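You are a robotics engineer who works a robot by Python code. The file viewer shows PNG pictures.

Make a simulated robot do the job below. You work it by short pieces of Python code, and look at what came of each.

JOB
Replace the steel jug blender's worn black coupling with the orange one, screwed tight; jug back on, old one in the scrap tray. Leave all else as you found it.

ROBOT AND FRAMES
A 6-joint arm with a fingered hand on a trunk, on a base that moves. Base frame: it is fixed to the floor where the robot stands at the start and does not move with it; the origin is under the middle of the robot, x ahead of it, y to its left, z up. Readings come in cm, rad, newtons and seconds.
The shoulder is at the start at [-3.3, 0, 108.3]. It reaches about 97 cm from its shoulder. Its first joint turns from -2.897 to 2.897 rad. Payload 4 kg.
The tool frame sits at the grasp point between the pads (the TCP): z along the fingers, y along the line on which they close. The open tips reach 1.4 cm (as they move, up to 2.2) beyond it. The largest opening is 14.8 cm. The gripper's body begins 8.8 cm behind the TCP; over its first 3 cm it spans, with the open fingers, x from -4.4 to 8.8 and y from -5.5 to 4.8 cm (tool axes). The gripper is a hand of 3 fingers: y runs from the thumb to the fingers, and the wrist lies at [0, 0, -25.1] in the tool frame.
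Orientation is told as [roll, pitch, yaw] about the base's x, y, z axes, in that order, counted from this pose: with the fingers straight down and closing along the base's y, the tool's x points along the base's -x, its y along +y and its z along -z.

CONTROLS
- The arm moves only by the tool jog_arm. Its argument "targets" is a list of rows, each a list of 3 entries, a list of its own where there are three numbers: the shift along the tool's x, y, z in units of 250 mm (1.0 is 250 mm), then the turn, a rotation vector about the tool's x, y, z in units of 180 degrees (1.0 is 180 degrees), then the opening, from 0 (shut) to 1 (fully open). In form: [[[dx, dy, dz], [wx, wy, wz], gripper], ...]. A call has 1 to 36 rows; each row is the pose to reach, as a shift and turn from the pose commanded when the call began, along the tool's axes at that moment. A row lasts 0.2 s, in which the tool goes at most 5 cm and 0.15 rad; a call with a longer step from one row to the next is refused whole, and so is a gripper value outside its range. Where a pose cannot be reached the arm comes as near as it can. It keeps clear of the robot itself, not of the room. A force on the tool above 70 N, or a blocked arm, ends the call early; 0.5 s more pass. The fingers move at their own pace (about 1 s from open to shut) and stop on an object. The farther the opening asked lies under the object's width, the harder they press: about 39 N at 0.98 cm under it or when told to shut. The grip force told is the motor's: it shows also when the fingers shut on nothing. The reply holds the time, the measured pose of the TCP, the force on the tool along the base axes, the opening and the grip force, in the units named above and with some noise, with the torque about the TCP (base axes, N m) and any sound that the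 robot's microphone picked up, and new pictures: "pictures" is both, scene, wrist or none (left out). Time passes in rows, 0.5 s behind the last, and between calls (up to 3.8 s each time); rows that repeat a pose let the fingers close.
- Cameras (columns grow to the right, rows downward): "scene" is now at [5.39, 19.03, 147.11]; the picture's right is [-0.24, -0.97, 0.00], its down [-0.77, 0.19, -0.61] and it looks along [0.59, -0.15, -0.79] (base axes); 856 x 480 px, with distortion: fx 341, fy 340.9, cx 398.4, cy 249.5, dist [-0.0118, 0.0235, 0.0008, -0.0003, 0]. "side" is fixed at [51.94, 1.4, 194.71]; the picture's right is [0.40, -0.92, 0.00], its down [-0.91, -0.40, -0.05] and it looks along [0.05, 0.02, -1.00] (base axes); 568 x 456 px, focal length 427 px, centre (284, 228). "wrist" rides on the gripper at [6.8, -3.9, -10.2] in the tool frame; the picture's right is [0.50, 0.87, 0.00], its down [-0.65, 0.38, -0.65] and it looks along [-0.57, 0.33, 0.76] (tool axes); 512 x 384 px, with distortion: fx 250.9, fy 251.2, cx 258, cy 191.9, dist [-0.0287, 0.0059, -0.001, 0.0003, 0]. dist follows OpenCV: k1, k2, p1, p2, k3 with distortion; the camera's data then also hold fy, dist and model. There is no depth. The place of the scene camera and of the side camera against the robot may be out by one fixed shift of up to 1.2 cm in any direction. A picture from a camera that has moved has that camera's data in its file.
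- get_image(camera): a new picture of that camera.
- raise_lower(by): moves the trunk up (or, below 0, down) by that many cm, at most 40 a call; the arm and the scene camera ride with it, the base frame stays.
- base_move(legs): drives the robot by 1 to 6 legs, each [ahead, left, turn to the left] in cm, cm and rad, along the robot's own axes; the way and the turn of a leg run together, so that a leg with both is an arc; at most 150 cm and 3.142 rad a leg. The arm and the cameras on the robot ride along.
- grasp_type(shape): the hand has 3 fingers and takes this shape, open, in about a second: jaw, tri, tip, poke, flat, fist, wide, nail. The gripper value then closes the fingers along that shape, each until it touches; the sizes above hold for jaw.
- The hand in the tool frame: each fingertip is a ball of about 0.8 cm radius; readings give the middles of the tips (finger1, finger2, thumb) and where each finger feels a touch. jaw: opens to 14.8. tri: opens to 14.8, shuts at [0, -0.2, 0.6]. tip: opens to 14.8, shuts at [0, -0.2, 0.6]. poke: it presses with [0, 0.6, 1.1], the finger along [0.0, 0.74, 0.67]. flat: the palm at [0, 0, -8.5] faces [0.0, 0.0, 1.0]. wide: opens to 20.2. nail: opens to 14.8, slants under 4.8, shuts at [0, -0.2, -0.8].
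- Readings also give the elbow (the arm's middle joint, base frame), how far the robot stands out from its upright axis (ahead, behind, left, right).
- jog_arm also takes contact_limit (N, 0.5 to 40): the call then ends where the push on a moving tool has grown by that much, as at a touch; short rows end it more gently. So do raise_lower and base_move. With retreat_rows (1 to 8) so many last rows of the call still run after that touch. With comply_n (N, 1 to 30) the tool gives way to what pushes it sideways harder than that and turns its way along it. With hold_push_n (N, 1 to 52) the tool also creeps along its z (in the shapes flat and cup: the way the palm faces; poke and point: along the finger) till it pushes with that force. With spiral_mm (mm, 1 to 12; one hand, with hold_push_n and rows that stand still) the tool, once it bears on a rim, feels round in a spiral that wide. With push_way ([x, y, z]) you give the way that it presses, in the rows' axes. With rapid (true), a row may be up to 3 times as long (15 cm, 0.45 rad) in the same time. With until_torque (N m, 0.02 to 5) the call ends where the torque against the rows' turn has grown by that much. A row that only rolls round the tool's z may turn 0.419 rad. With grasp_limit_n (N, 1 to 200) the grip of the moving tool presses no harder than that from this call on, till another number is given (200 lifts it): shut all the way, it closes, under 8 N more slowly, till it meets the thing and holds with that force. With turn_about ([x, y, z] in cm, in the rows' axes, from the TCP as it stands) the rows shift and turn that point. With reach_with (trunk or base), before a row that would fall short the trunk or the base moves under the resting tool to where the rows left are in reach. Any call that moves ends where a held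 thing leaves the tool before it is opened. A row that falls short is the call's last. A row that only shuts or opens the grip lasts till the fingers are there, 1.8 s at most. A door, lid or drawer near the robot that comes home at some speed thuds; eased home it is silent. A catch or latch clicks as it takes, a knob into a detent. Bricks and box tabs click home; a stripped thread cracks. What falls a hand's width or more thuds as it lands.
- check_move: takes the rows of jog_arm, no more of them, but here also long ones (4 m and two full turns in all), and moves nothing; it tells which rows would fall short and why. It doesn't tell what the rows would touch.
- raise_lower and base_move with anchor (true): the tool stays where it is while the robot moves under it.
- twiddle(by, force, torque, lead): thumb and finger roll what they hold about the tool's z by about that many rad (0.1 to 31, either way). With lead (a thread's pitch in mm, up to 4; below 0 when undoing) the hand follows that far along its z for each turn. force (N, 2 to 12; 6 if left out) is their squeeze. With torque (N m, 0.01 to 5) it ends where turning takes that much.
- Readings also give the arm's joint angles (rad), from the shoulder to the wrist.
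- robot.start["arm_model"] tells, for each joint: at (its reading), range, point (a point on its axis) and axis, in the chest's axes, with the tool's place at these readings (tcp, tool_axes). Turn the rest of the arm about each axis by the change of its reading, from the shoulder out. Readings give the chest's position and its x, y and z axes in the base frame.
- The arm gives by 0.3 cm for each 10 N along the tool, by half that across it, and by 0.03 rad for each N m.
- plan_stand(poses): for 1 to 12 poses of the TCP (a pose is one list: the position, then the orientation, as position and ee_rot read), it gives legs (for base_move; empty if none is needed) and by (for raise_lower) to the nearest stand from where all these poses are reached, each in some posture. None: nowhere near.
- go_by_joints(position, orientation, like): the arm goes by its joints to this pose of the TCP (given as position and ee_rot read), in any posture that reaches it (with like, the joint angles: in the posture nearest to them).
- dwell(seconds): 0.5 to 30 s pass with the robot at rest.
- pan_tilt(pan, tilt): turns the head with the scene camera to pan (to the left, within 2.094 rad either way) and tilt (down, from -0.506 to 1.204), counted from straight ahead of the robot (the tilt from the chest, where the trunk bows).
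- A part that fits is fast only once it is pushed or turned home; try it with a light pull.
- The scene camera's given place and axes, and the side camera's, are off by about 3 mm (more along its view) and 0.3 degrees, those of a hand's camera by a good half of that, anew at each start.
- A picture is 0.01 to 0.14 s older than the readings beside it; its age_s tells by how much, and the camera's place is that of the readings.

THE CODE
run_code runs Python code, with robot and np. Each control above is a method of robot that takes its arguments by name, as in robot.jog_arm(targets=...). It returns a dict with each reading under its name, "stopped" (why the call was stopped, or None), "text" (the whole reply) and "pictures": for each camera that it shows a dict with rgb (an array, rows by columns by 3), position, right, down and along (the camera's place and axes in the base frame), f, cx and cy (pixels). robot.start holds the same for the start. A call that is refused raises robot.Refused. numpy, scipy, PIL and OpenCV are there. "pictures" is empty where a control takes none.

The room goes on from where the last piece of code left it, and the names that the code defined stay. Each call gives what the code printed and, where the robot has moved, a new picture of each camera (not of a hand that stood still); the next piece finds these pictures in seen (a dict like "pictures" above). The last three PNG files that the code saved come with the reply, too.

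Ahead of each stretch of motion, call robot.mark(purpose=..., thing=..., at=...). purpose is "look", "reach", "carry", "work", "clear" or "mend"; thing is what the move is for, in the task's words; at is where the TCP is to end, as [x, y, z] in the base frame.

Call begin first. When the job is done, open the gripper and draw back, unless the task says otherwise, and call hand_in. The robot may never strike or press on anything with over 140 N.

Request:
begin()

```text
The code runs in /workdir/runs/start0.
time: 0.0
position: [30.58, -26.41, 110.94]
ee_rot: [0.0, -0.001, 0.001]
force: [-0.1, -0.3, -0.5]
wrist_torque: [0.01, -0.03, -0.01]
finger_gap: 14.79
finger_force: 0.1
shape: jaw
fingertips: [[7.09, 4.15, 0.65], [-7.07, 4.1, 0.6], [0.01, -8.22, 0.64]]
joint angles: [0.74, 0.021, 0.0, 1.789, 0.119, 1.211, -2.346]
elbow: [5.93, -3.12, 144.66]
trunk travel left (down, up): [-23.6, 8.1]
robot x, y, heading: [-0.41, -0.01, 0.001]
stands out: [38.8, 29.9, 34.9, 35.4]
chest position: [-6.34, 0.05, 108.64]
chest axes: [[0.9866, 0.0, -0.1631], [0.0, 1.0, 0.0], [0.1631, 0.0, 0.9866]]
head pan, tilt: [-0.243, 0.916]
at 0 s; pictures: scene, wrist, side
```

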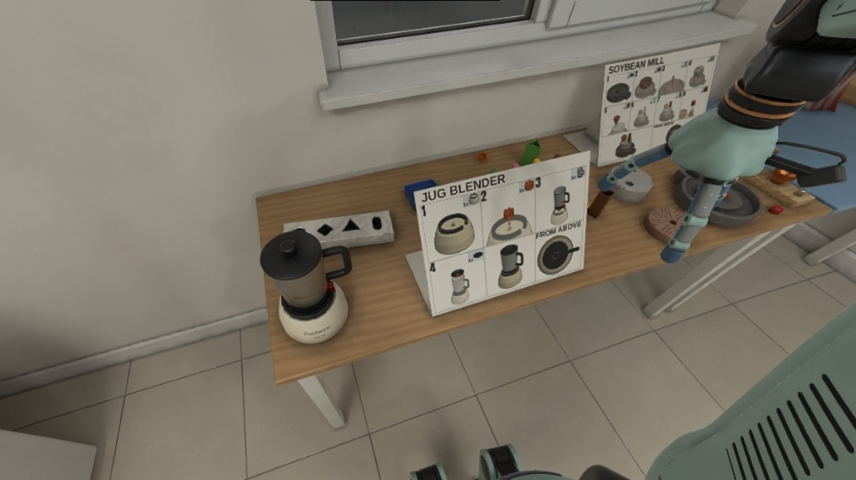

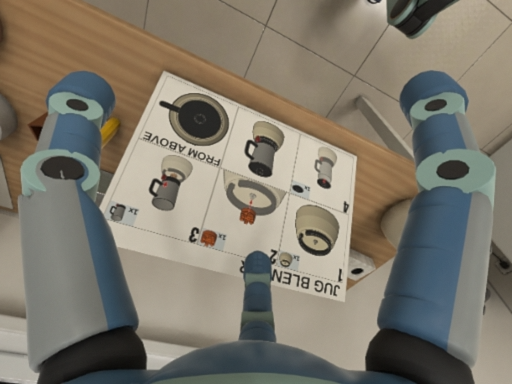

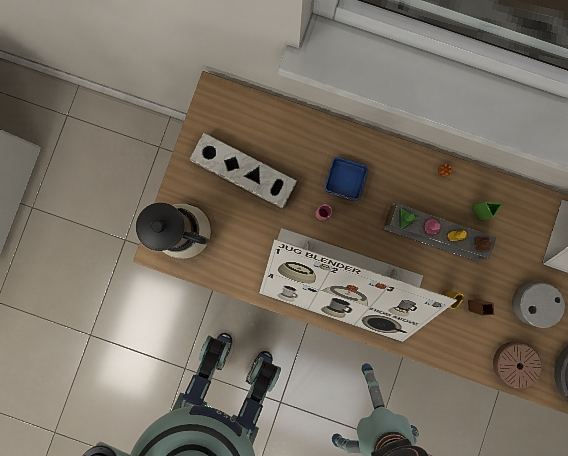

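```python
import numpy as np, cv2
from PIL import Image
print(robot.start.keys())
print(robot.start['arm_model'])
P=robot.start['pictures']
for k,v in P.items():
    print(k,{a:b for a,b in v.items() if a!='rgb'})
def crop(p,box,s,name):
    im=Image.fromarray(p['rgb'] if isinstance(p,dict) else p).crop(box)
    im=im.resize((int(im.width*s),int(im.height*s)),Image.BICUBIC); im.save(name)
crop(P['scene'],(400,140,610,330),5,'a.png')
crop(P['wrist'],(90,60,370,310),4,'b.png')
crop(P['scene'],(240,200,400,360),6,'c.png')
```

```text
dict_keys(['stopped', 'text', 'time', 'position', 'ee_rot', 'force', 'wrist_torque', 'finger_gap', 'finger_force', 'shape', 'fingertips', 'joint angles', 'elbow', 'trunk travel left (down, up)', 'robot x, y, heading', 'stands out', 'chest position', 'chest axes', 'head pan, tilt', 'pictures', 'arm_model'])
{'at': [0.73915, 0.02129, 0.0, 1.78914, 0.11798, 1.21143, -2.34502], 'range': [[-2.86234, 2.86234], [-1.46608, 2.05949], [0.0, 0.0], [0.03491, 2.56563], [-2.86234, 2.86234], [-2.00713, 2.00713], [-3.00197, 3.00197]], 'point': [[3.0, 0.0, -16.75], [3.0, 0.0, 0.0], [3.18, -0.16, 11.23], [6.4, -3.1, 37.35], [15.0, -10.94, 38.42], [31.87, -26.32, 32.84], [33.02, -26.32, 25.93]], 'axis': [[0.0, 0.0, -1.0], [0.6737, 0.739, 0.0], [0.0, 0.0, 0.0], [0.6737, 0.739, 0.0], [0.7179, -0.6544, -0.2374], [0.6897, 0.7151, 0.1143], [0.1636, 0.0, -0.9865]], 'slides': [False, False, False, False, False, False, False], 'tcp': [35.97, -26.32, 8.11], 'tool_axes': [[-0.9865, -0.0001, -0.1636], [-0.0001, 1.0, -0.0001], [0.1636, 0.0, -0.9865]]}
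scene {'position': array([  5.39,  19.03, 147.11]), 'right': array([-0.2401, -0.9707,  0.    ]), 'down': array([-0.7702,  0.1905, -0.6087]), 'along': array([ 0.5908, -0.1462, -0.7934]), 'f': 341.0, 'cx': 398.4, 'cy': 249.5, 'fy': 340.9, 'dist': array([-0.0118,  0.0235,  0.0008, -0.0003,  0.    ]), 'model': 'radial', 'age_s': 0.018}
wrist {'position': array([ 23.75, -30.33, 121.1 ]), 'right': array([-4.995e-01,  8.663e-01, -4.000e-04]), 'down': array([0.6552, 0.378 , 0.6541]), 'along': array([ 0.5667,  0.3264, -0.7564]), 'f': 250.9, 'cx': 258.0, 'cy': 191.9, 'fy': 251.2, 'dist': array([-0.0287,  0.0059, -0.001 ,  0.0003,  0.    ]), 'model': 'radial', 'age_s': 0.042}
side {'position': array([ 51.94,   1.4 , 194.71]), 'right': array([ 0.4028, -0.9153,  0.    ]), 'down': array([-0.914 , -0.4022, -0.0522]), 'along': array([ 0.0478,  0.021 , -0.9986]), 'f': 427.0, 'cx': 284.0, 'cy': 228.0, 'age_s': 0.045}
at 0 s; pictures: a.png, b.png, c.png
```

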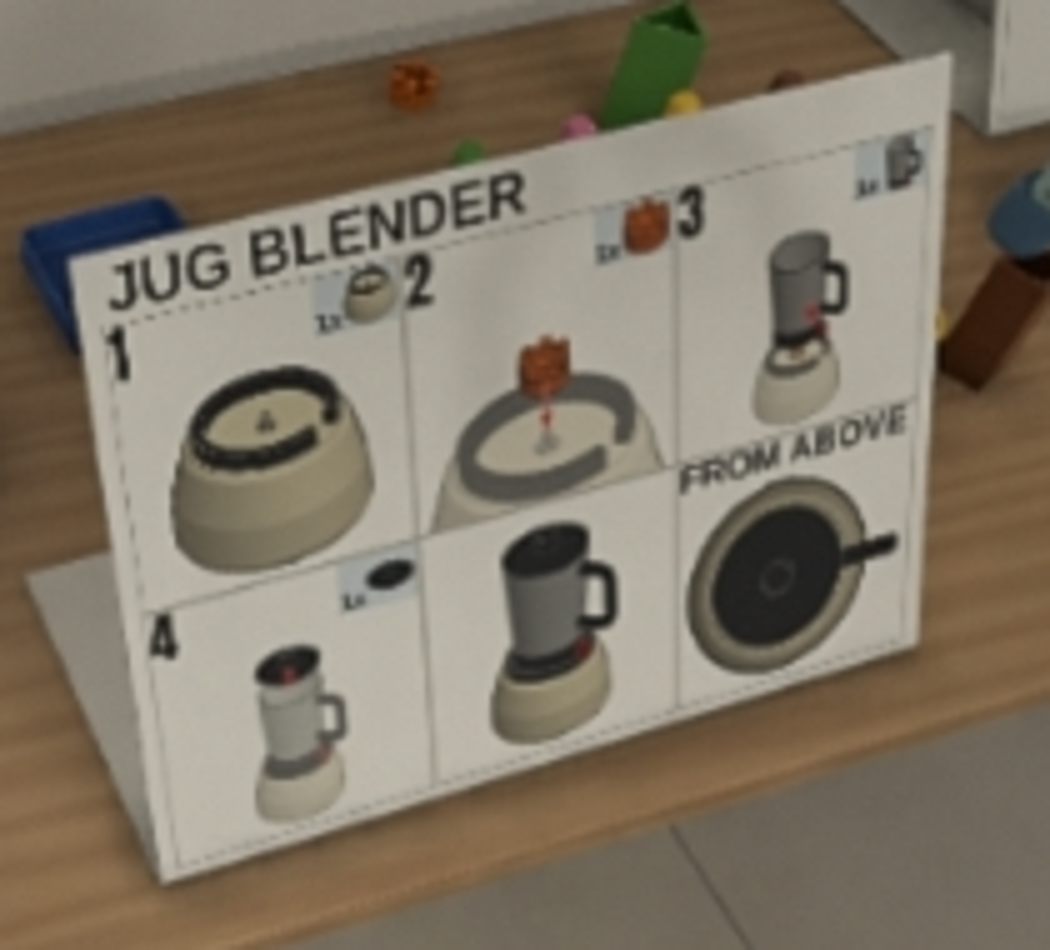

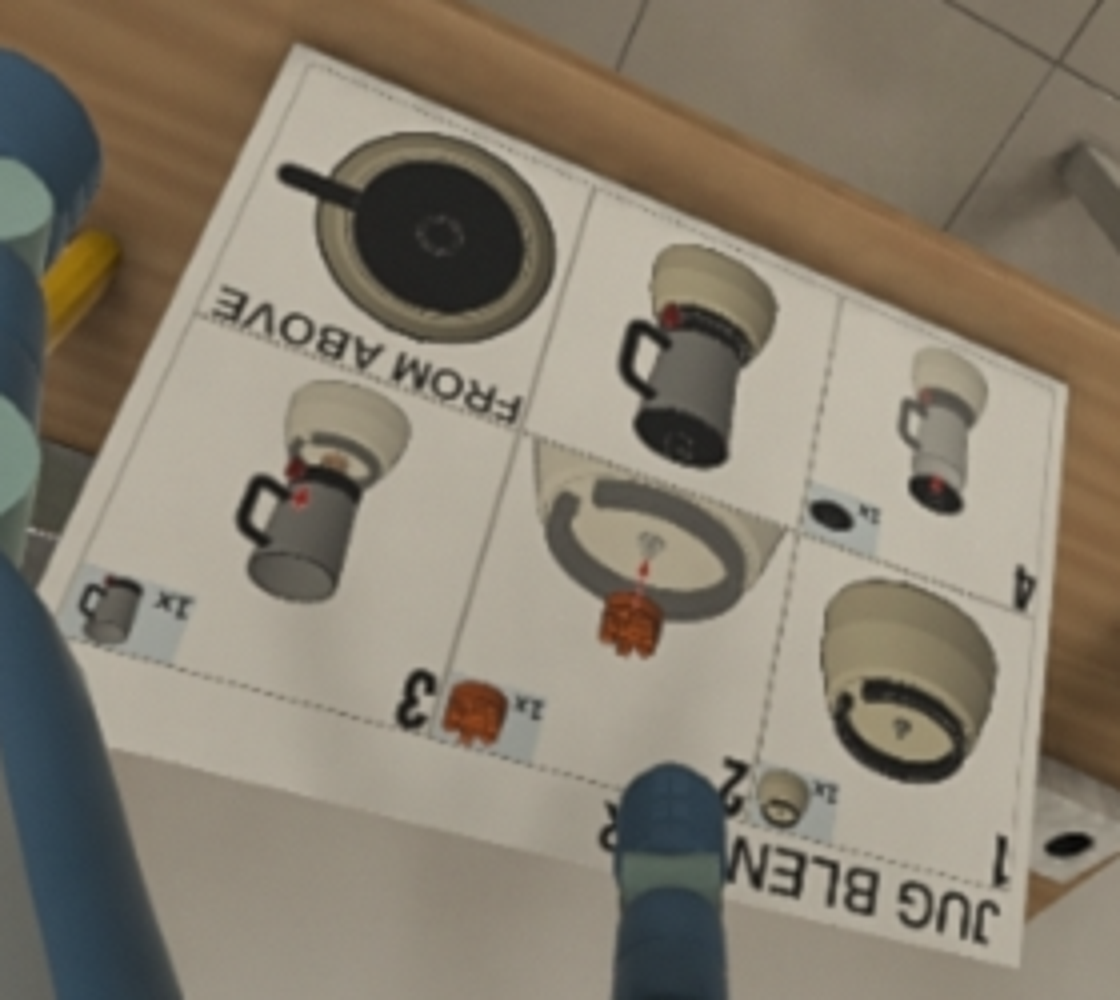

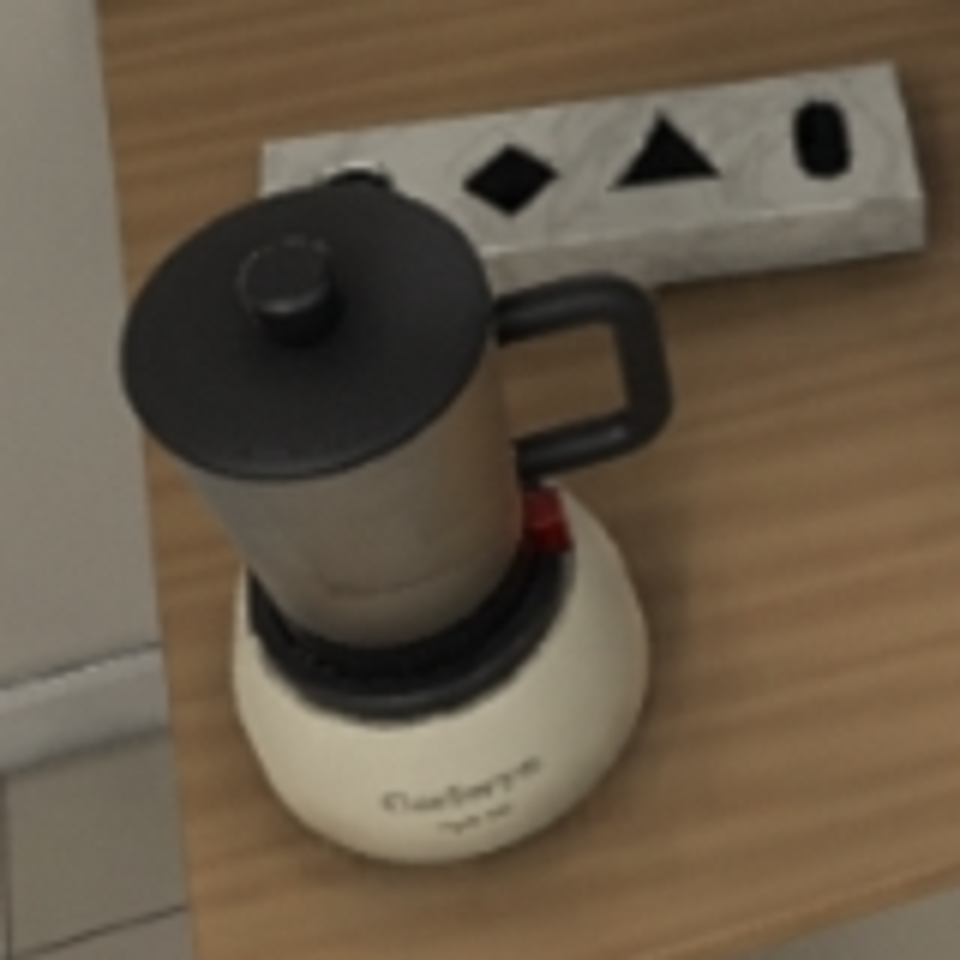

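```python
crop(P['side'],(120,110,310,290),6,'a.png')
crop(P['side'],(300,140,510,290),5,'b.png')
crop(P['scene'],(560,30,856,280),4,'c.png')
```

```text
at 0 s; pictures: a.png, b.png, c.png
```

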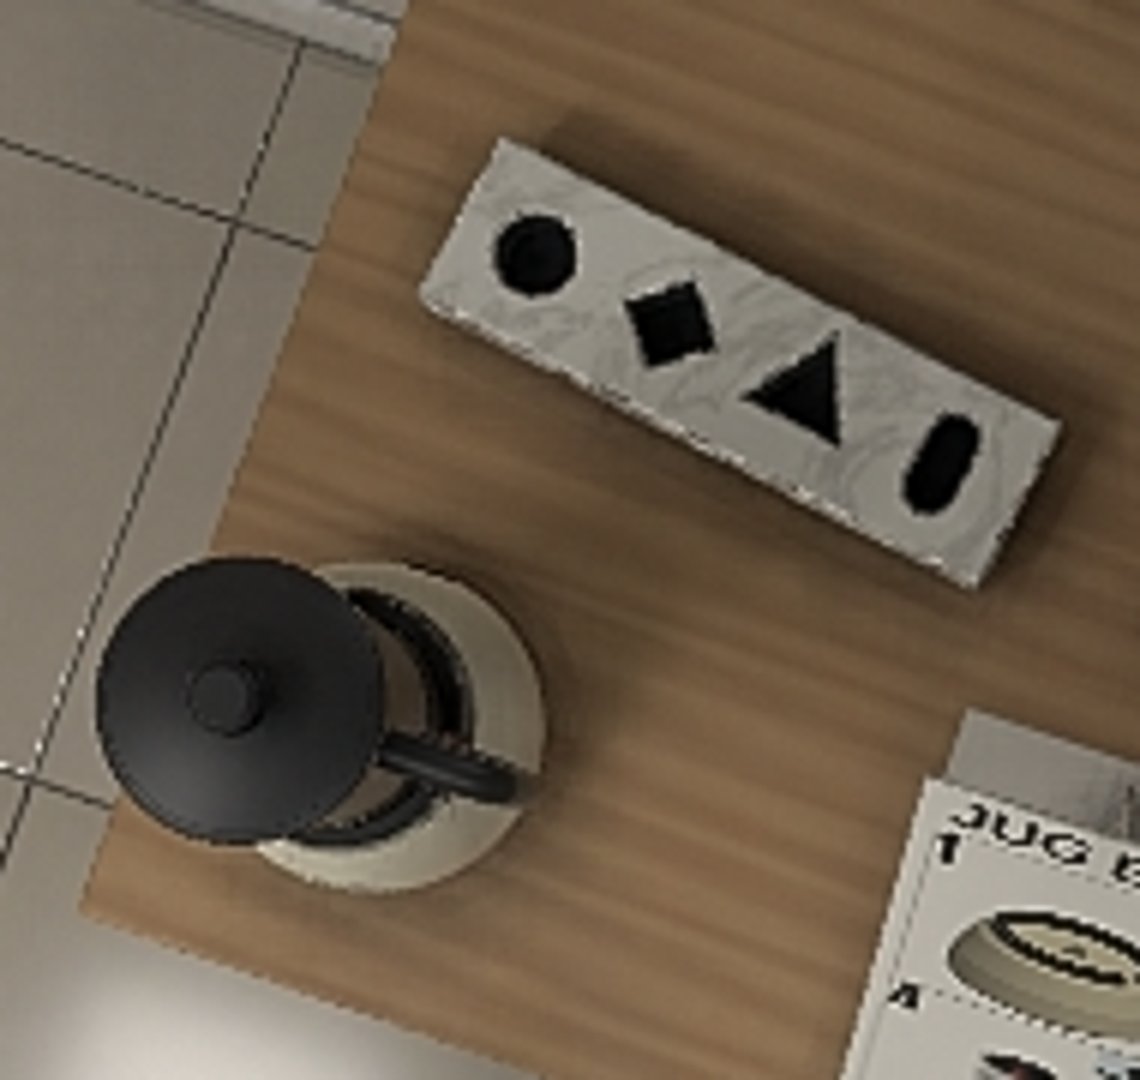

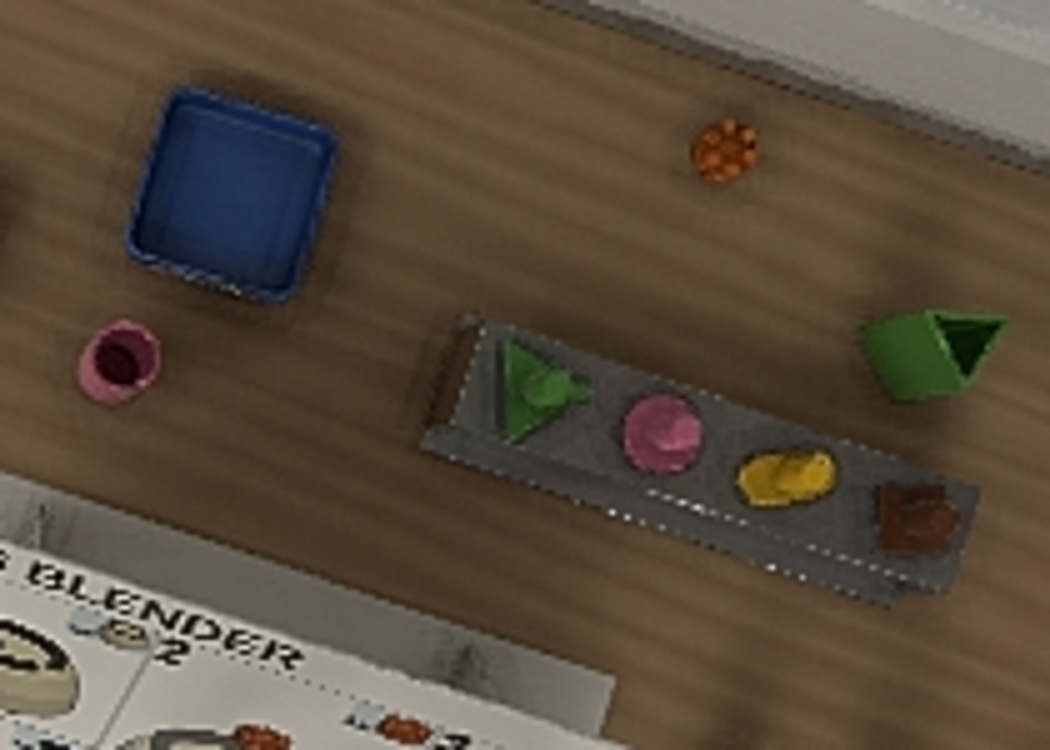

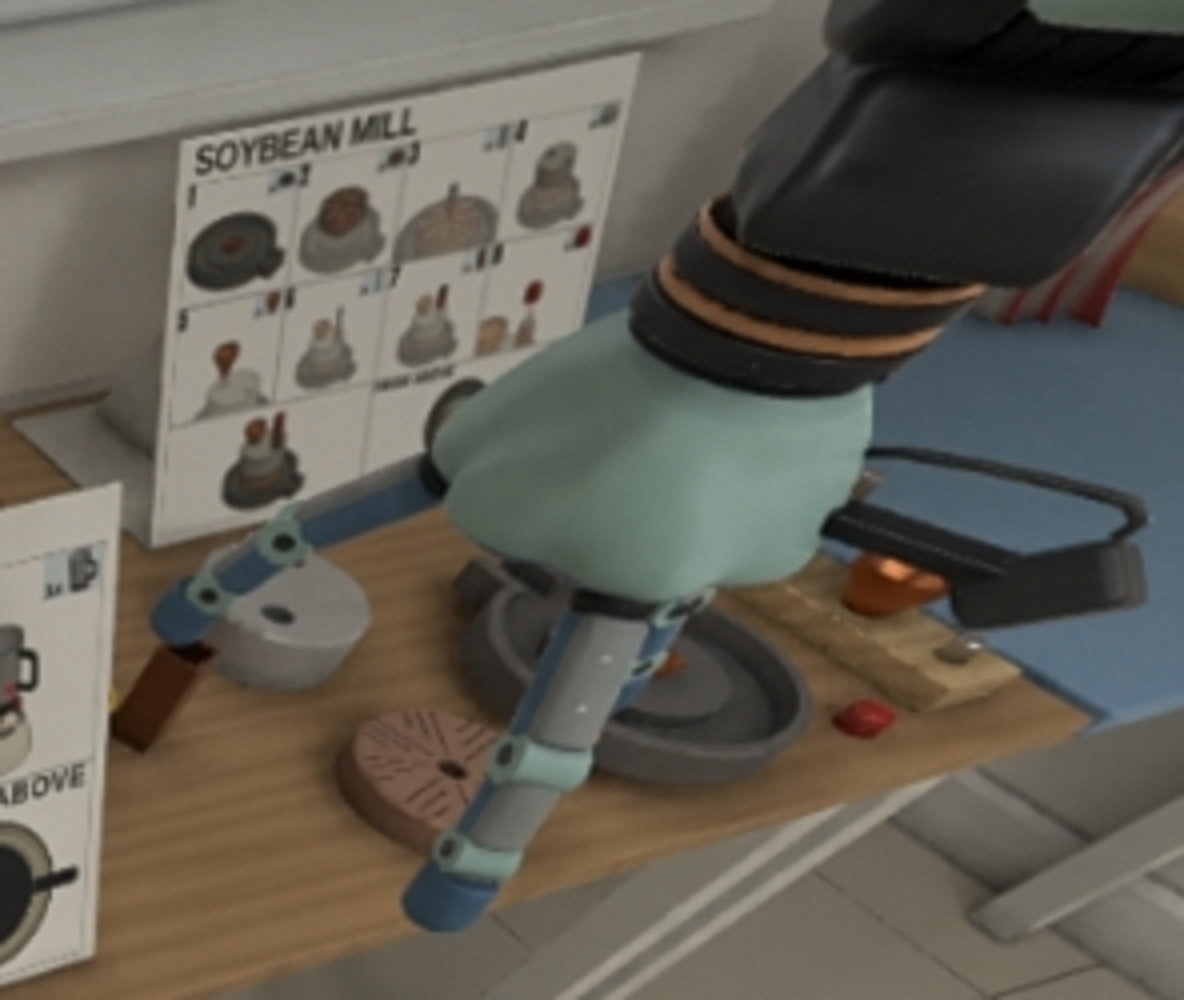

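```python
from scipy.spatial.transform import Rotation as Rot
np.set_printoptions(precision=3,suppress=True,linewidth=150)
def K(p): return np.array([[p['f'],0,p['cx']],[0,p.get('fy',p['f']),p['cy']],[0,0,1.]])
def ray(p,u,v):
    d=np.array(p.get('dist',np.zeros(5)),float)
    x=cv2.undistortPoints(np.array([[[u,v]]],float),K(p),d)[0,0]
    r=x[0]*np.array(p['right'])+x[1]*np.array(p['down'])+np.array(p['along'])
    return np.array(p['position'],float),r/np.linalg.norm(r)
def onz(p,u,v,z):
    o,r=ray(p,u,v); return o+r*(z-o[2])/r[2]
def tri(*obs):
    A=np.zeros((3,3));b=np.zeros(3);rs=[]
    for p,u,v in obs:
        o,r=ray(p,u,v);M=np.eye(3)-np.outer(r,r);A+=M;b+=M@o;rs.append((o,M))
    X=np.linalg.solve(A,b)
    return X,[round(float(np.linalg.norm(M@(X-o))),2) for o,M in rs]
def proj(p,X):
    X=np.atleast_2d(np.array(X,float))-np.array(p['position'])
    c=np.stack([X@p['right'],X@p['down'],X@p['along']],1)
    d=np.array(p.get('dist',np.zeros(5)),float)
    uv,_=cv2.projectPoints(c,np.zeros(3),np.zeros(3),K(p),d)
    return uv[:,0]
S,T,W=P['scene'],P['side'],P['wrist']
print('table FL',tri((S,276,384),(T,133.5,261.5)))
print('table BL',tri((S,256,197),(T,203,70)))
print('knob top',tri((S,240+285/6,200+272/6),(T,120+222/6,110+698/6)))
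print('lid ctr',tri((S,240+308/6,200+332/6),(T,120+241/6,110+700/6)))
print('handle top corner',tri((S,240+635/6,200+295/6),(T,120+490/6,110+783/6)))
print('orange',tri((S,400+414/5,140+84/5),(T,300+725/5,140+150/5)))
print('block BR top',tri((S,240+893/6,200+63/6),(T,120+1061/6,110+425/6)))
print('block FR top',tri((S,240+920/6,200+195/6),(T,120+975/6,110+583/6)))
print('block BL top',tri((S,240+264/6,200+144/6),(T,120+501/6,110+140/6)))
print('card TL',tri((S,414,192),(T,274.3,239.5),(W,345,301.5)))
print('card TR',tri((S,590,151),(T,456,299)))
print('card BL',tri((S,432.5,316.5),(T,260,292),(W,356.5,156)))
print('card BR',tri((S,583.5,269.5),(T,404,341),(W,164,71)))
print('tray BL',tri((S,404.5,186),(T,335,157)))
print('tray BR',tri((S,433,179.5),(T,368,166)))
print('green top',tri((S,535,143),(T,493,208)))
print('sill corner',tri((S,319,93),(T,279,71)))
```

```text
table FL (array([31.917, 38.898, 73.706]), [0.15, 0.15])
table BL (array([90.013, 43.364, 74.154]), [0.3, 0.3])
knob top (array([ 45.489,  29.034, 100.704]), [0.12, 0.12])
lid ctr (array([45.505, 29.143, 97.807]), [0.17, 0.17])
handle top corner (array([46.277, 19.513, 95.662]), [0.28, 0.28])
orange (array([ 91.065, -31.44 ,  74.633]), [0.22, 0.22])
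block BR top (array([70.792,  5.731, 78.127]), [0.13, 0.13])
block FR top (array([62.538,  6.402, 78.253]), [0.13, 0.13])
block BL top (array([72.472, 34.472, 78.403]), [0.23, 0.23])
card TL (array([ 53.205,   4.178, 100.746]), [0.17, 0.14, 0.07])
card TR (array([ 57.262, -37.783, 100.02 ]), [0.24, 0.24])
card BL (array([38.529,  2.831, 74.94 ]), [0.29, 0.1, 0.21])
card BR (array([ 42.199, -38.761,  74.865]), [0.58, 0.42, 0.61])
tray BL (array([81.489, -1.431, 76.338]), [0.28, 0.28])
tray BR (array([ 83.021, -11.015,  75.646]), [0.35, 0.35])
green top (array([ 84.295, -44.695,  82.501]), [0.13, 0.13])
sill corner (array([ 86.583,  18.108, 105.397]), [0.33, 0.33])
at 0 s; pictures: none, as the robot has not moved
```

```python
crop(T,(260,0,568,210),4,'a.png')
crop(S,(300,0,620,200),4,'b.png')
crop(T,(60,310,460,456),3,'c.png')
```

```text
at 0 s; pictures: a.png, b.png, c.png
```

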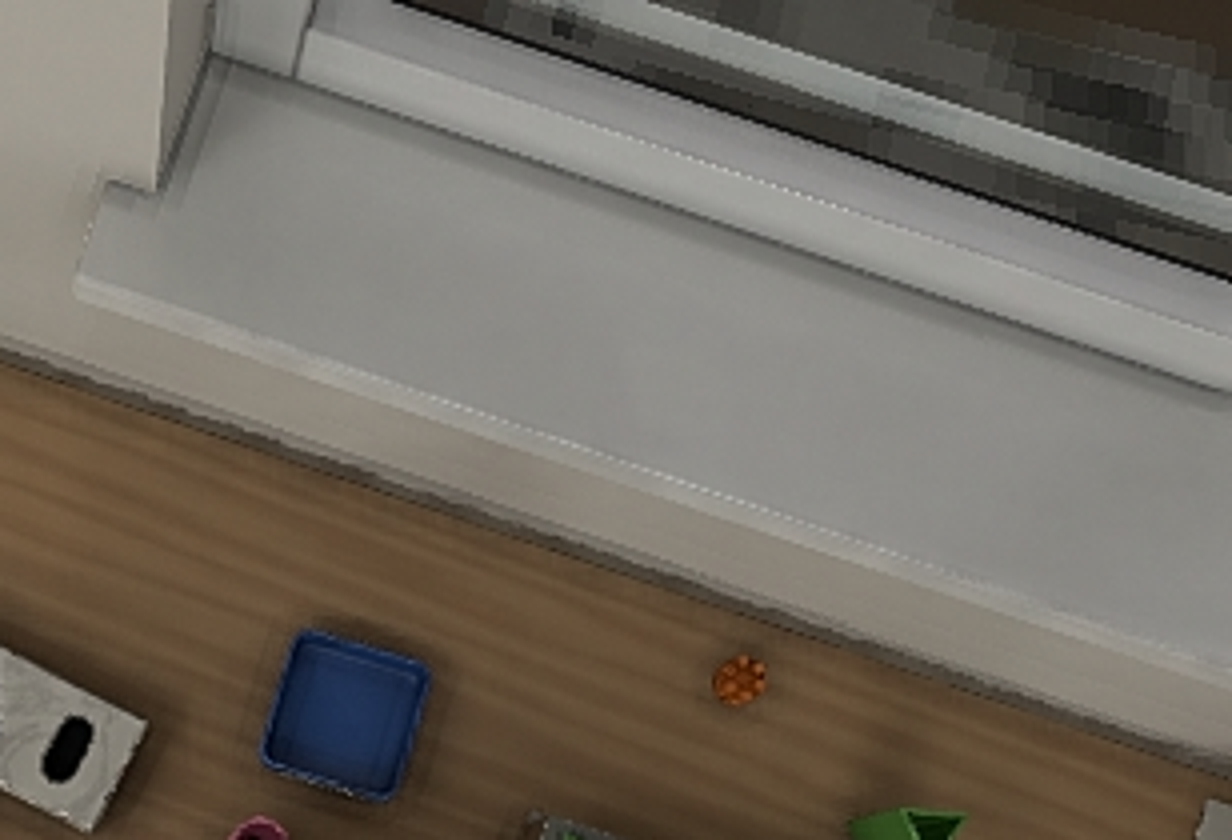

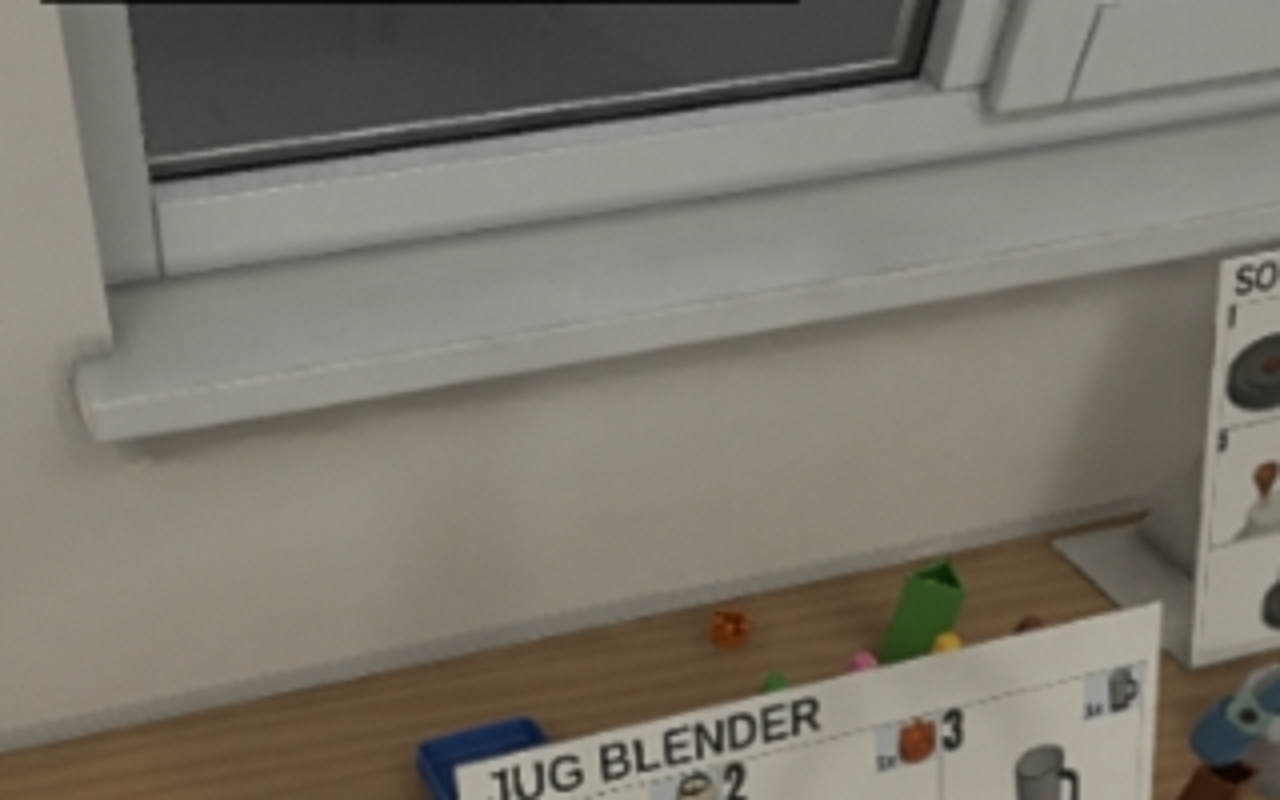

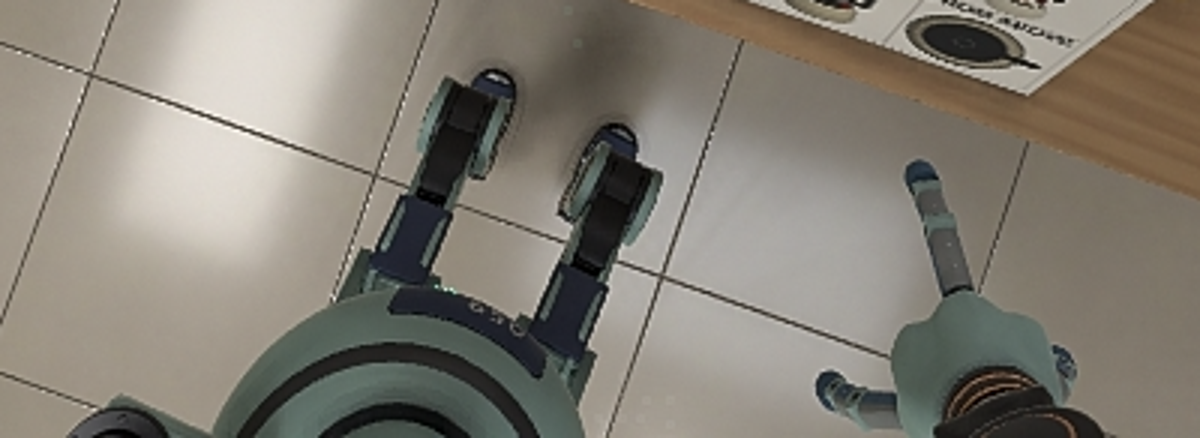

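```python
print('sill front top corner',tri((S,300+88/4,405/4),(T,260+76/4,272/4)))
print('sill front bottom corner',tri((S,300+100/4,441/4),(T,260+78/4,293/4)))
print('sill wall corner',tri((S,300+112/4,350/4),(T,260+158/4,190/4)))
for u,v in [(76,272),(500,415),(900,555),(1228,665)]: print(onz(T,260+u/4,v/4,104))
for u,v in [(0,350),(500,520),(900,660),(1228,775)]: print('tblback',onz(T,260+u/4,v/4,73.9))
for u,v in [(133.5,261.5),(270,311),(460,376)]: print('tblfront',onz(T,u,v,73.9))
print('knee', tri((S,499,449),(T,60+625/3,310+165/3)), tri((S,428,468),(T,60+465/3,310+88/3)))
print('leg foot',onz(S,338,428,0), onz(S,652,316,0))
for name,poses in dict(
  jug=[[45.5,29.1,95,0,0,0],[45.5,29.1,103,0,0,0],[48,12,85,0,0,0],[45.5,29.1,85,0,0,0]],
  tray=[[78,-7,79,0,0,0]],
  orange=[[91,-31.4,75.5,0,0,0]],orange2=[[91,-31.4,75.5,0,-0.35,0]],
  both=[[45.5,29.1,95,0,0,0],[45.5,29.1,103,0,0,0],[48,12,85,0,0,0],[45.5,29.1,85,0,0,0],[78,-7,79,0,0,0],[91,-31.4,75.5,0,-0.35,0]]).items():
    r=robot.plan_stand(poses=poses); print(name,r['text'])
```

```text
sill front top corner (array([ 88.152,  18.309, 102.615]), [0.25, 0.25])
sill front bottom corner (array([ 87.983,  18.066, 100.296]), [0.33, 0.33])
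sill wall corner (array([ 94.111,  16.04 , 102.837]), [0.21, 0.21])
[ 87.663  18.302 104.   ]
[ 89.669  -5.838 104.   ]
[ 91.289 -28.521 104.   ]
[ 92.848 -46.878 104.   ]
tblback [92.058 26.608 73.9  ]
tblback [ 95.145 -11.236  73.9  ]
tblback [ 97.326 -41.335  73.9  ]
tblback [ 99.087 -65.828  73.9  ]
tblfront [31.954 38.998 73.9  ]
tblfront [34.806 -1.854 73.9  ]
tblfront [ 39.704 -57.499  73.9  ]
knee (array([ 12.104, -10.339,  40.443]), [0.51, 0.51]) (array([12.692, 10.216, 41.093]), [1.01, 1.01])
leg foot [35.819 35.628  0.   ] [  47.773 -114.968    0.   ]
jug legs: [[0.0, 7.5, 0.0]]
by: 0.0
tray legs: [[22.5, -7.5, 0.0]]
by: 0.0
orange legs: [[30.0, -22.5, 0.0]]
by: 0.0
orange2 legs: [[30.0, -22.5, 0.0]]
by: 0.0
both legs: [[30.0, -22.5, 0.0]]
by: 0.0
at 0 s; pictures: scene, wrist, side
```

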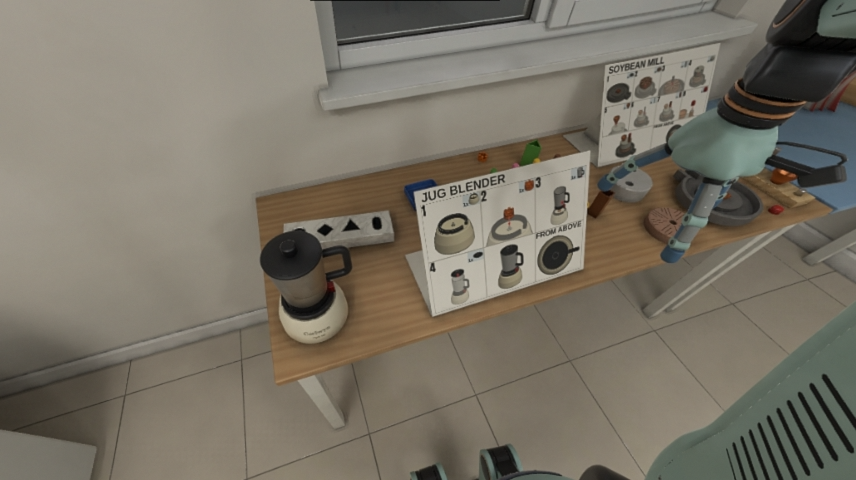

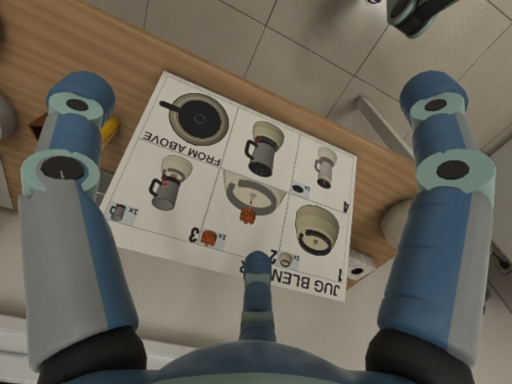

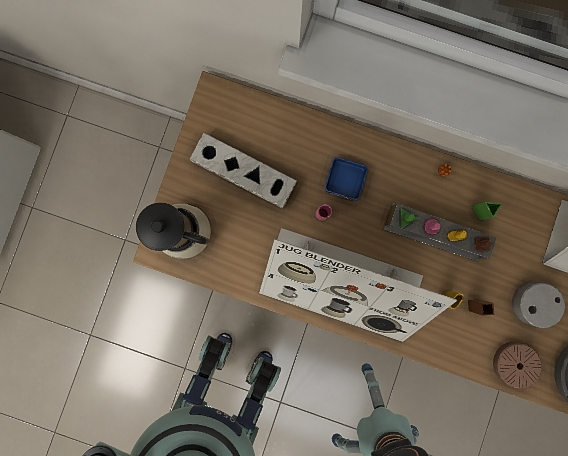

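```python
from scipy.optimize import least_squares
AM=robot.start['arm_model']
R0=np.diag([-1.,1,-1])
def Rt(rpy): return Rot.from_euler('xyz',rpy).as_matrix()@R0
def rpy_of(R): return Rot.from_matrix(R@R0.T).as_euler('xyz')
def fk(q,chest=None):
    R=np.eye(3);t=np.zeros(3);pts=[]
    for i in range(7):
        p=np.array(AM['point'][i]);a=np.array(AM['axis'][i])
        pts.append(R@p+t)
        if np.linalg.norm(a)<.1: continue
        Ri=Rot.from_rotvec(a/np.linalg.norm(a)*(q[i]-AM['at'][i])).as_matrix()
        t=t+R@(p-Ri@p);R=R@Ri
    tcp=R@np.array(AM['tcp'])+t; Rr=R@np.array(AM['tool_axes']).T
    cp,cR=chest
    return cR@tcp+cp,cR@Rr,np.array(pts)@cR.T+cp
st=robot.start
def chest_of(r): return np.array(r['chest position']),np.array(r['chest axes']).T
C0=chest_of(st)
print(fk(st['joint angles'],C0))
def chest_at(x,y,h):
    Rz=Rot.from_euler('z',h).as_matrix()
    return Rz@(C0[0]-np.array([-0.41,0,0]))+np.array([x,y,0]),Rz@C0[1]
lo=np.array([r[0] for r in AM['range']]);hi=np.array([r[1] for r in AM['range']])
idx=[0,1,3,4,5,6]
def ik(p,R,chest,q0):
    def f(x):
        q=np.zeros(7);q[idx]=x
        a,b,_=fk(q,chest)
        return np.r_[a-p,20*Rot.from_matrix(b@R.T).as_rotvec()]
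    s=least_squares(f,np.clip(np.array(q0)[idx],lo[idx]+1e-3,hi[idx]-1e-3),bounds=(lo[idx],hi[idx]))
    q=np.zeros(7);q[idx]=s.x
    return q,np.linalg.norm(s.fun)
tips=np.array(st['fingertips'])@Rt(st['ee_rot']).T+st['position']
print(tips)
def overlay(p,pts,box,s,name,lines=()):
    im=Image.fromarray(p['rgb']).crop(box); im=np.array(im.resize((int(im.width*s),int(im.height*s)),Image.BICUBIC))
    cv=lambda uv:(int(round((uv[0]+.5-box[0])*s)),int(round((uv[1]+.5-box[1])*s)))
    if len(pts):
        for uv in proj(p,pts): cv2.circle(im,cv(uv),3,(255,0,0),-1)
    for L in lines:
        uv=proj(p,L)
        for a in uv: cv2.circle(im,cv(a),1,(0,255,0),-1)
    Image.fromarray(im).save(name)
overlay(S,np.r_[tips,fk(st['joint angles'],C0)[2][4:]],(580,0,856,280),4,'a.png')
overlay(T,tips,(320,350,440,456),8,'b.png')
overlay(W,tips,(0,0,512,384),2,'c.png')
```

```text
(array([ 30.477, -26.29 , 110.795]), array([[-1.   ,  0.   ,  0.002],
       [ 0.   ,  1.   , -0.   ],
       [-0.002, -0.   , -1.   ]]), array([[ -6.112,   0.05 ,  91.625],
       [ -3.38 ,   0.05 , 108.151],
       [ -1.373,  -0.108, 119.201],
       [  6.056,  -3.046, 144.449],
       [ 14.709, -10.893, 144.108],
       [ 30.433, -26.289, 135.863],
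       [ 30.45 , -26.289, 128.858]]))
[[ 23.487 -22.267 110.283]
 [ 37.646 -22.303 110.347]
 [ 30.579 -34.63  110.3  ]]
at 0 s; pictures: a.png, b.png, c.png
```

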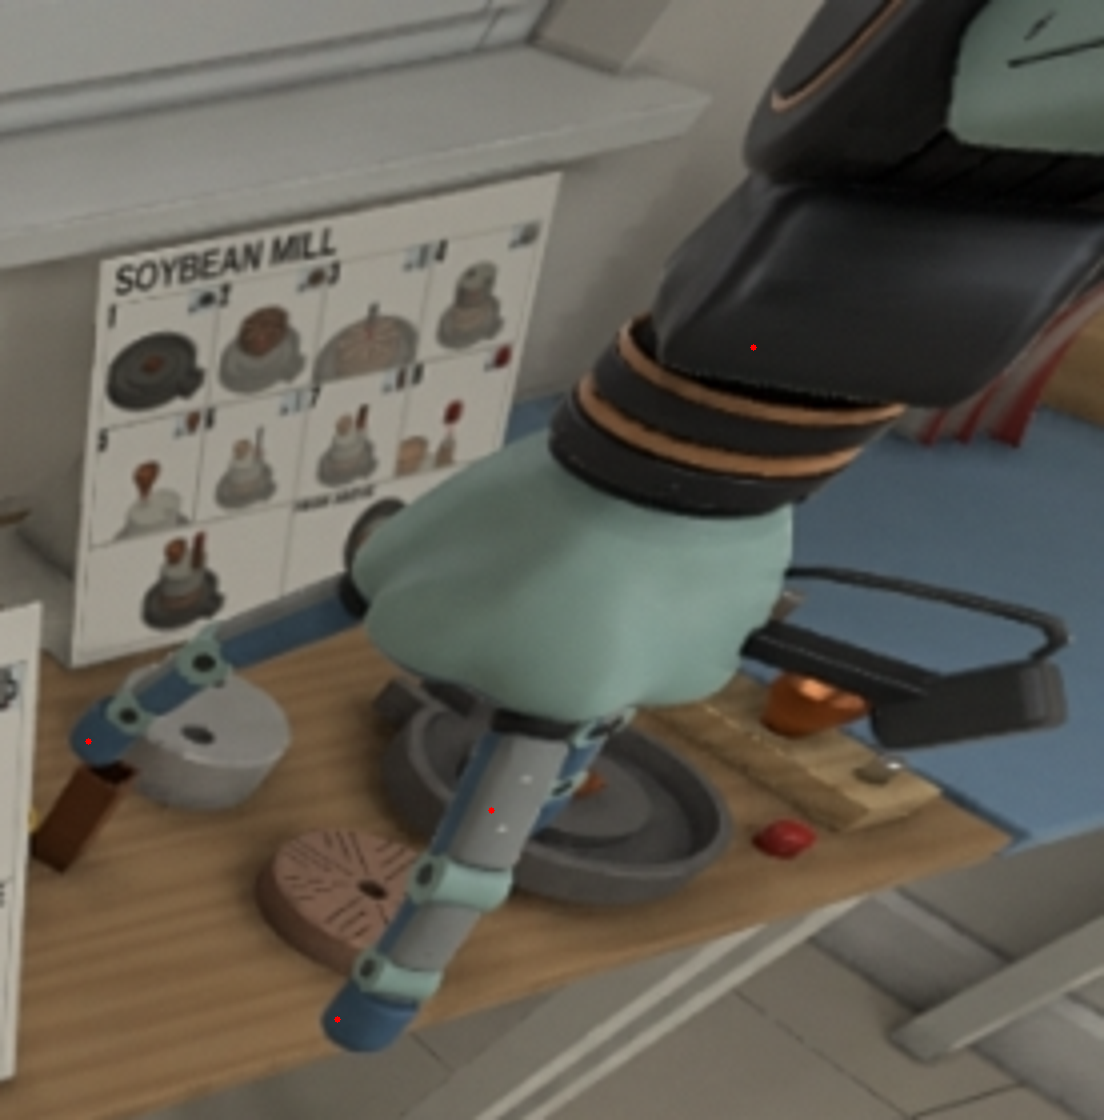

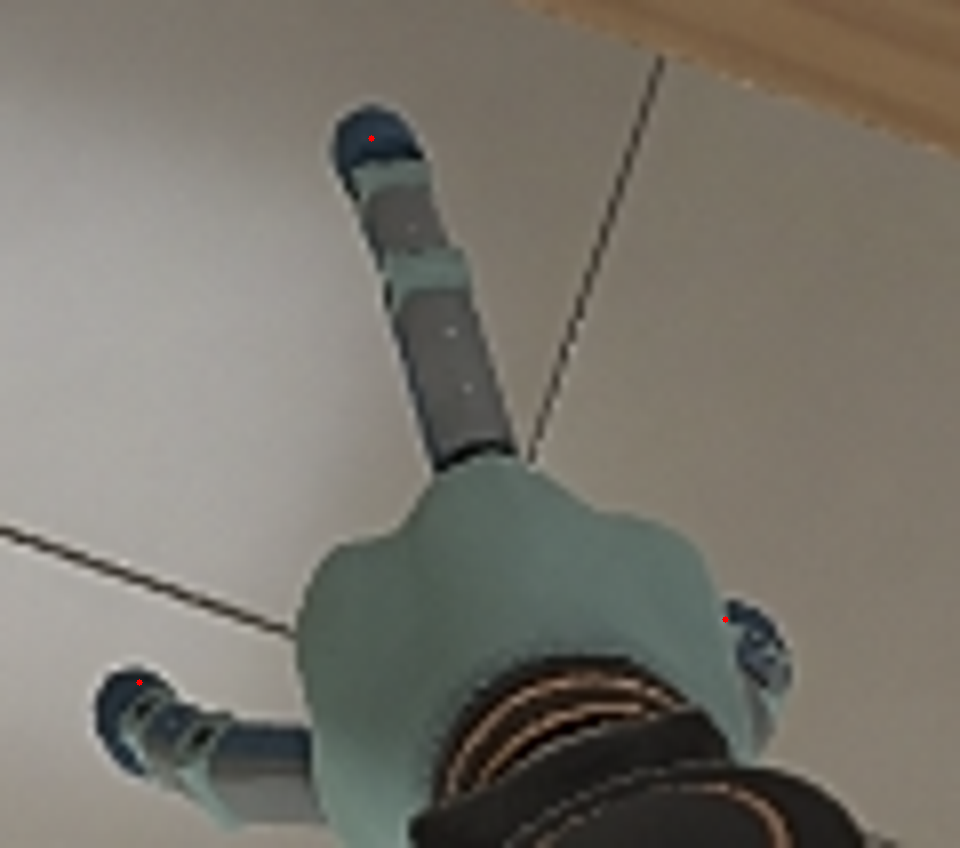

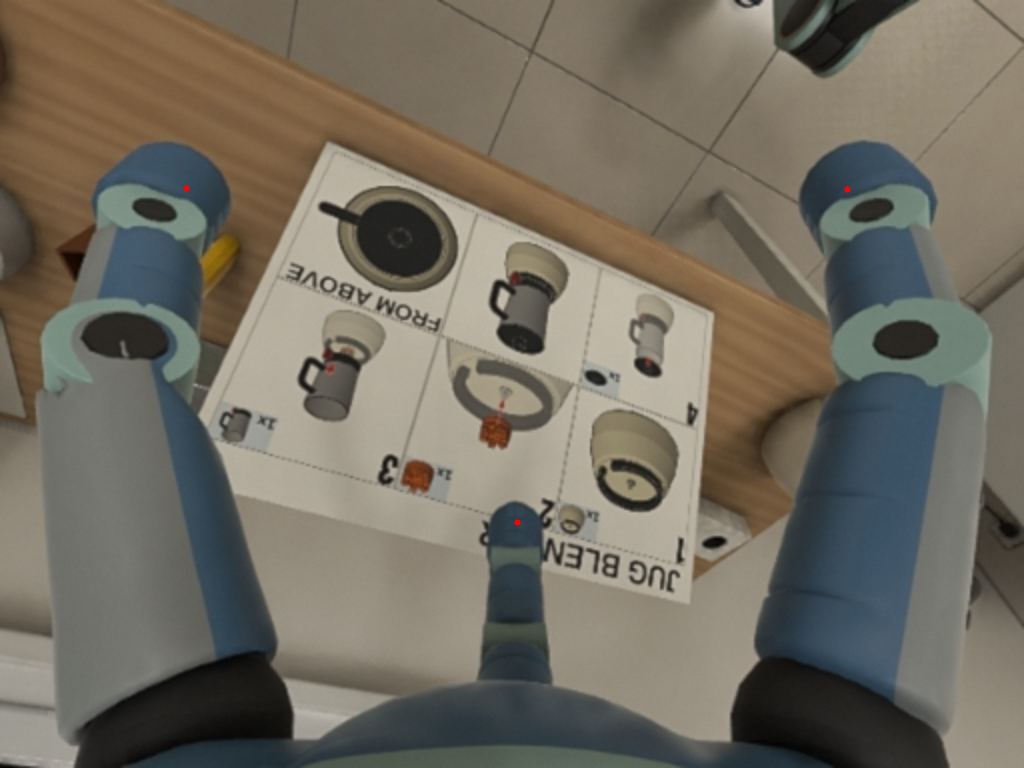

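```python
def circ(c,r,z,n=72):
    a=np.linspace(0,2*np.pi,n,endpoint=False)
    return np.stack([c[0]+r*np.cos(a),c[1]+r*np.sin(a),np.full(n,z)],1)
def fitcirc(obs,x0):
    def f(x):
        e=[]
        for p,pts in obs:
            for u,v in pts:
                o,r=ray(p,u,v); X=o+r*(x[2]-o[2])/r[2]
                e.append(np.hypot(X[0]-x[0],X[1]-x[1])-x[3])
        return e
    s=least_squares(f,x0); return s.x,np.std(s.fun)
def px(box,s,pts): return [(box[0]+u/s-.5,box[1]+v/s-.5) for u,v in pts]
lidS=px((240,200),6,[(122,360),(150,275),(240,205),(340,183),(440,215),(493,300),(460,395),(370,460),(280,478),(170,445)])
lidT=px((120,110),6,[(97,700),(140,595),(240,557),(345,600),(384,700),(345,800),(240,843),(135,800)])
print('lid',fitcirc([(S,lidS),(T,lidT)],[45,29,97,5.5]))
baseS=px((240,200),6,[(235,690),(290,810),(420,865),(560,815),(648,670),(620,560)])
baseT=px((120,110),6,[(380,562),(490,610),(547,720),(500,845),(385,892),(280,860)])
print('base',fitcirc([(S,baseS),(T,baseT)],[45,29,76,7.5]))
ringS=px((240,200),6,[(252,635),(300,700),(390,722),(490,690),(560,620),(575,570)])
ringT=px((120,110),6,[(365,590),(440,625),(472,705),(420,815),(340,845)])
print('ring',fitcirc([(S,ringS),(T,ringT)],[45,29,83,5.5]))
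c=(45.5,29.1)
L=[circ(c,5.4,97.6),circ(c,7.7,76),circ(c,5.5,84)]
overlay(S,[],(240,200,400,360),6,'a.png',L)
overlay(T,[],(120,180,240,280),8,'b.png',L)
```

```text
lid (array([45.579, 29.127, 98.232,  5.458]), np.float64(0.17726444631351337))
base (array([45.545, 29.189, 76.256,  7.704]), np.float64(0.15593881827587555))
ring (array([45.806, 29.199, 82.579,  5.609]), np.float64(0.17161096196482364))
at 0 s; pictures: a.png, b.png
```

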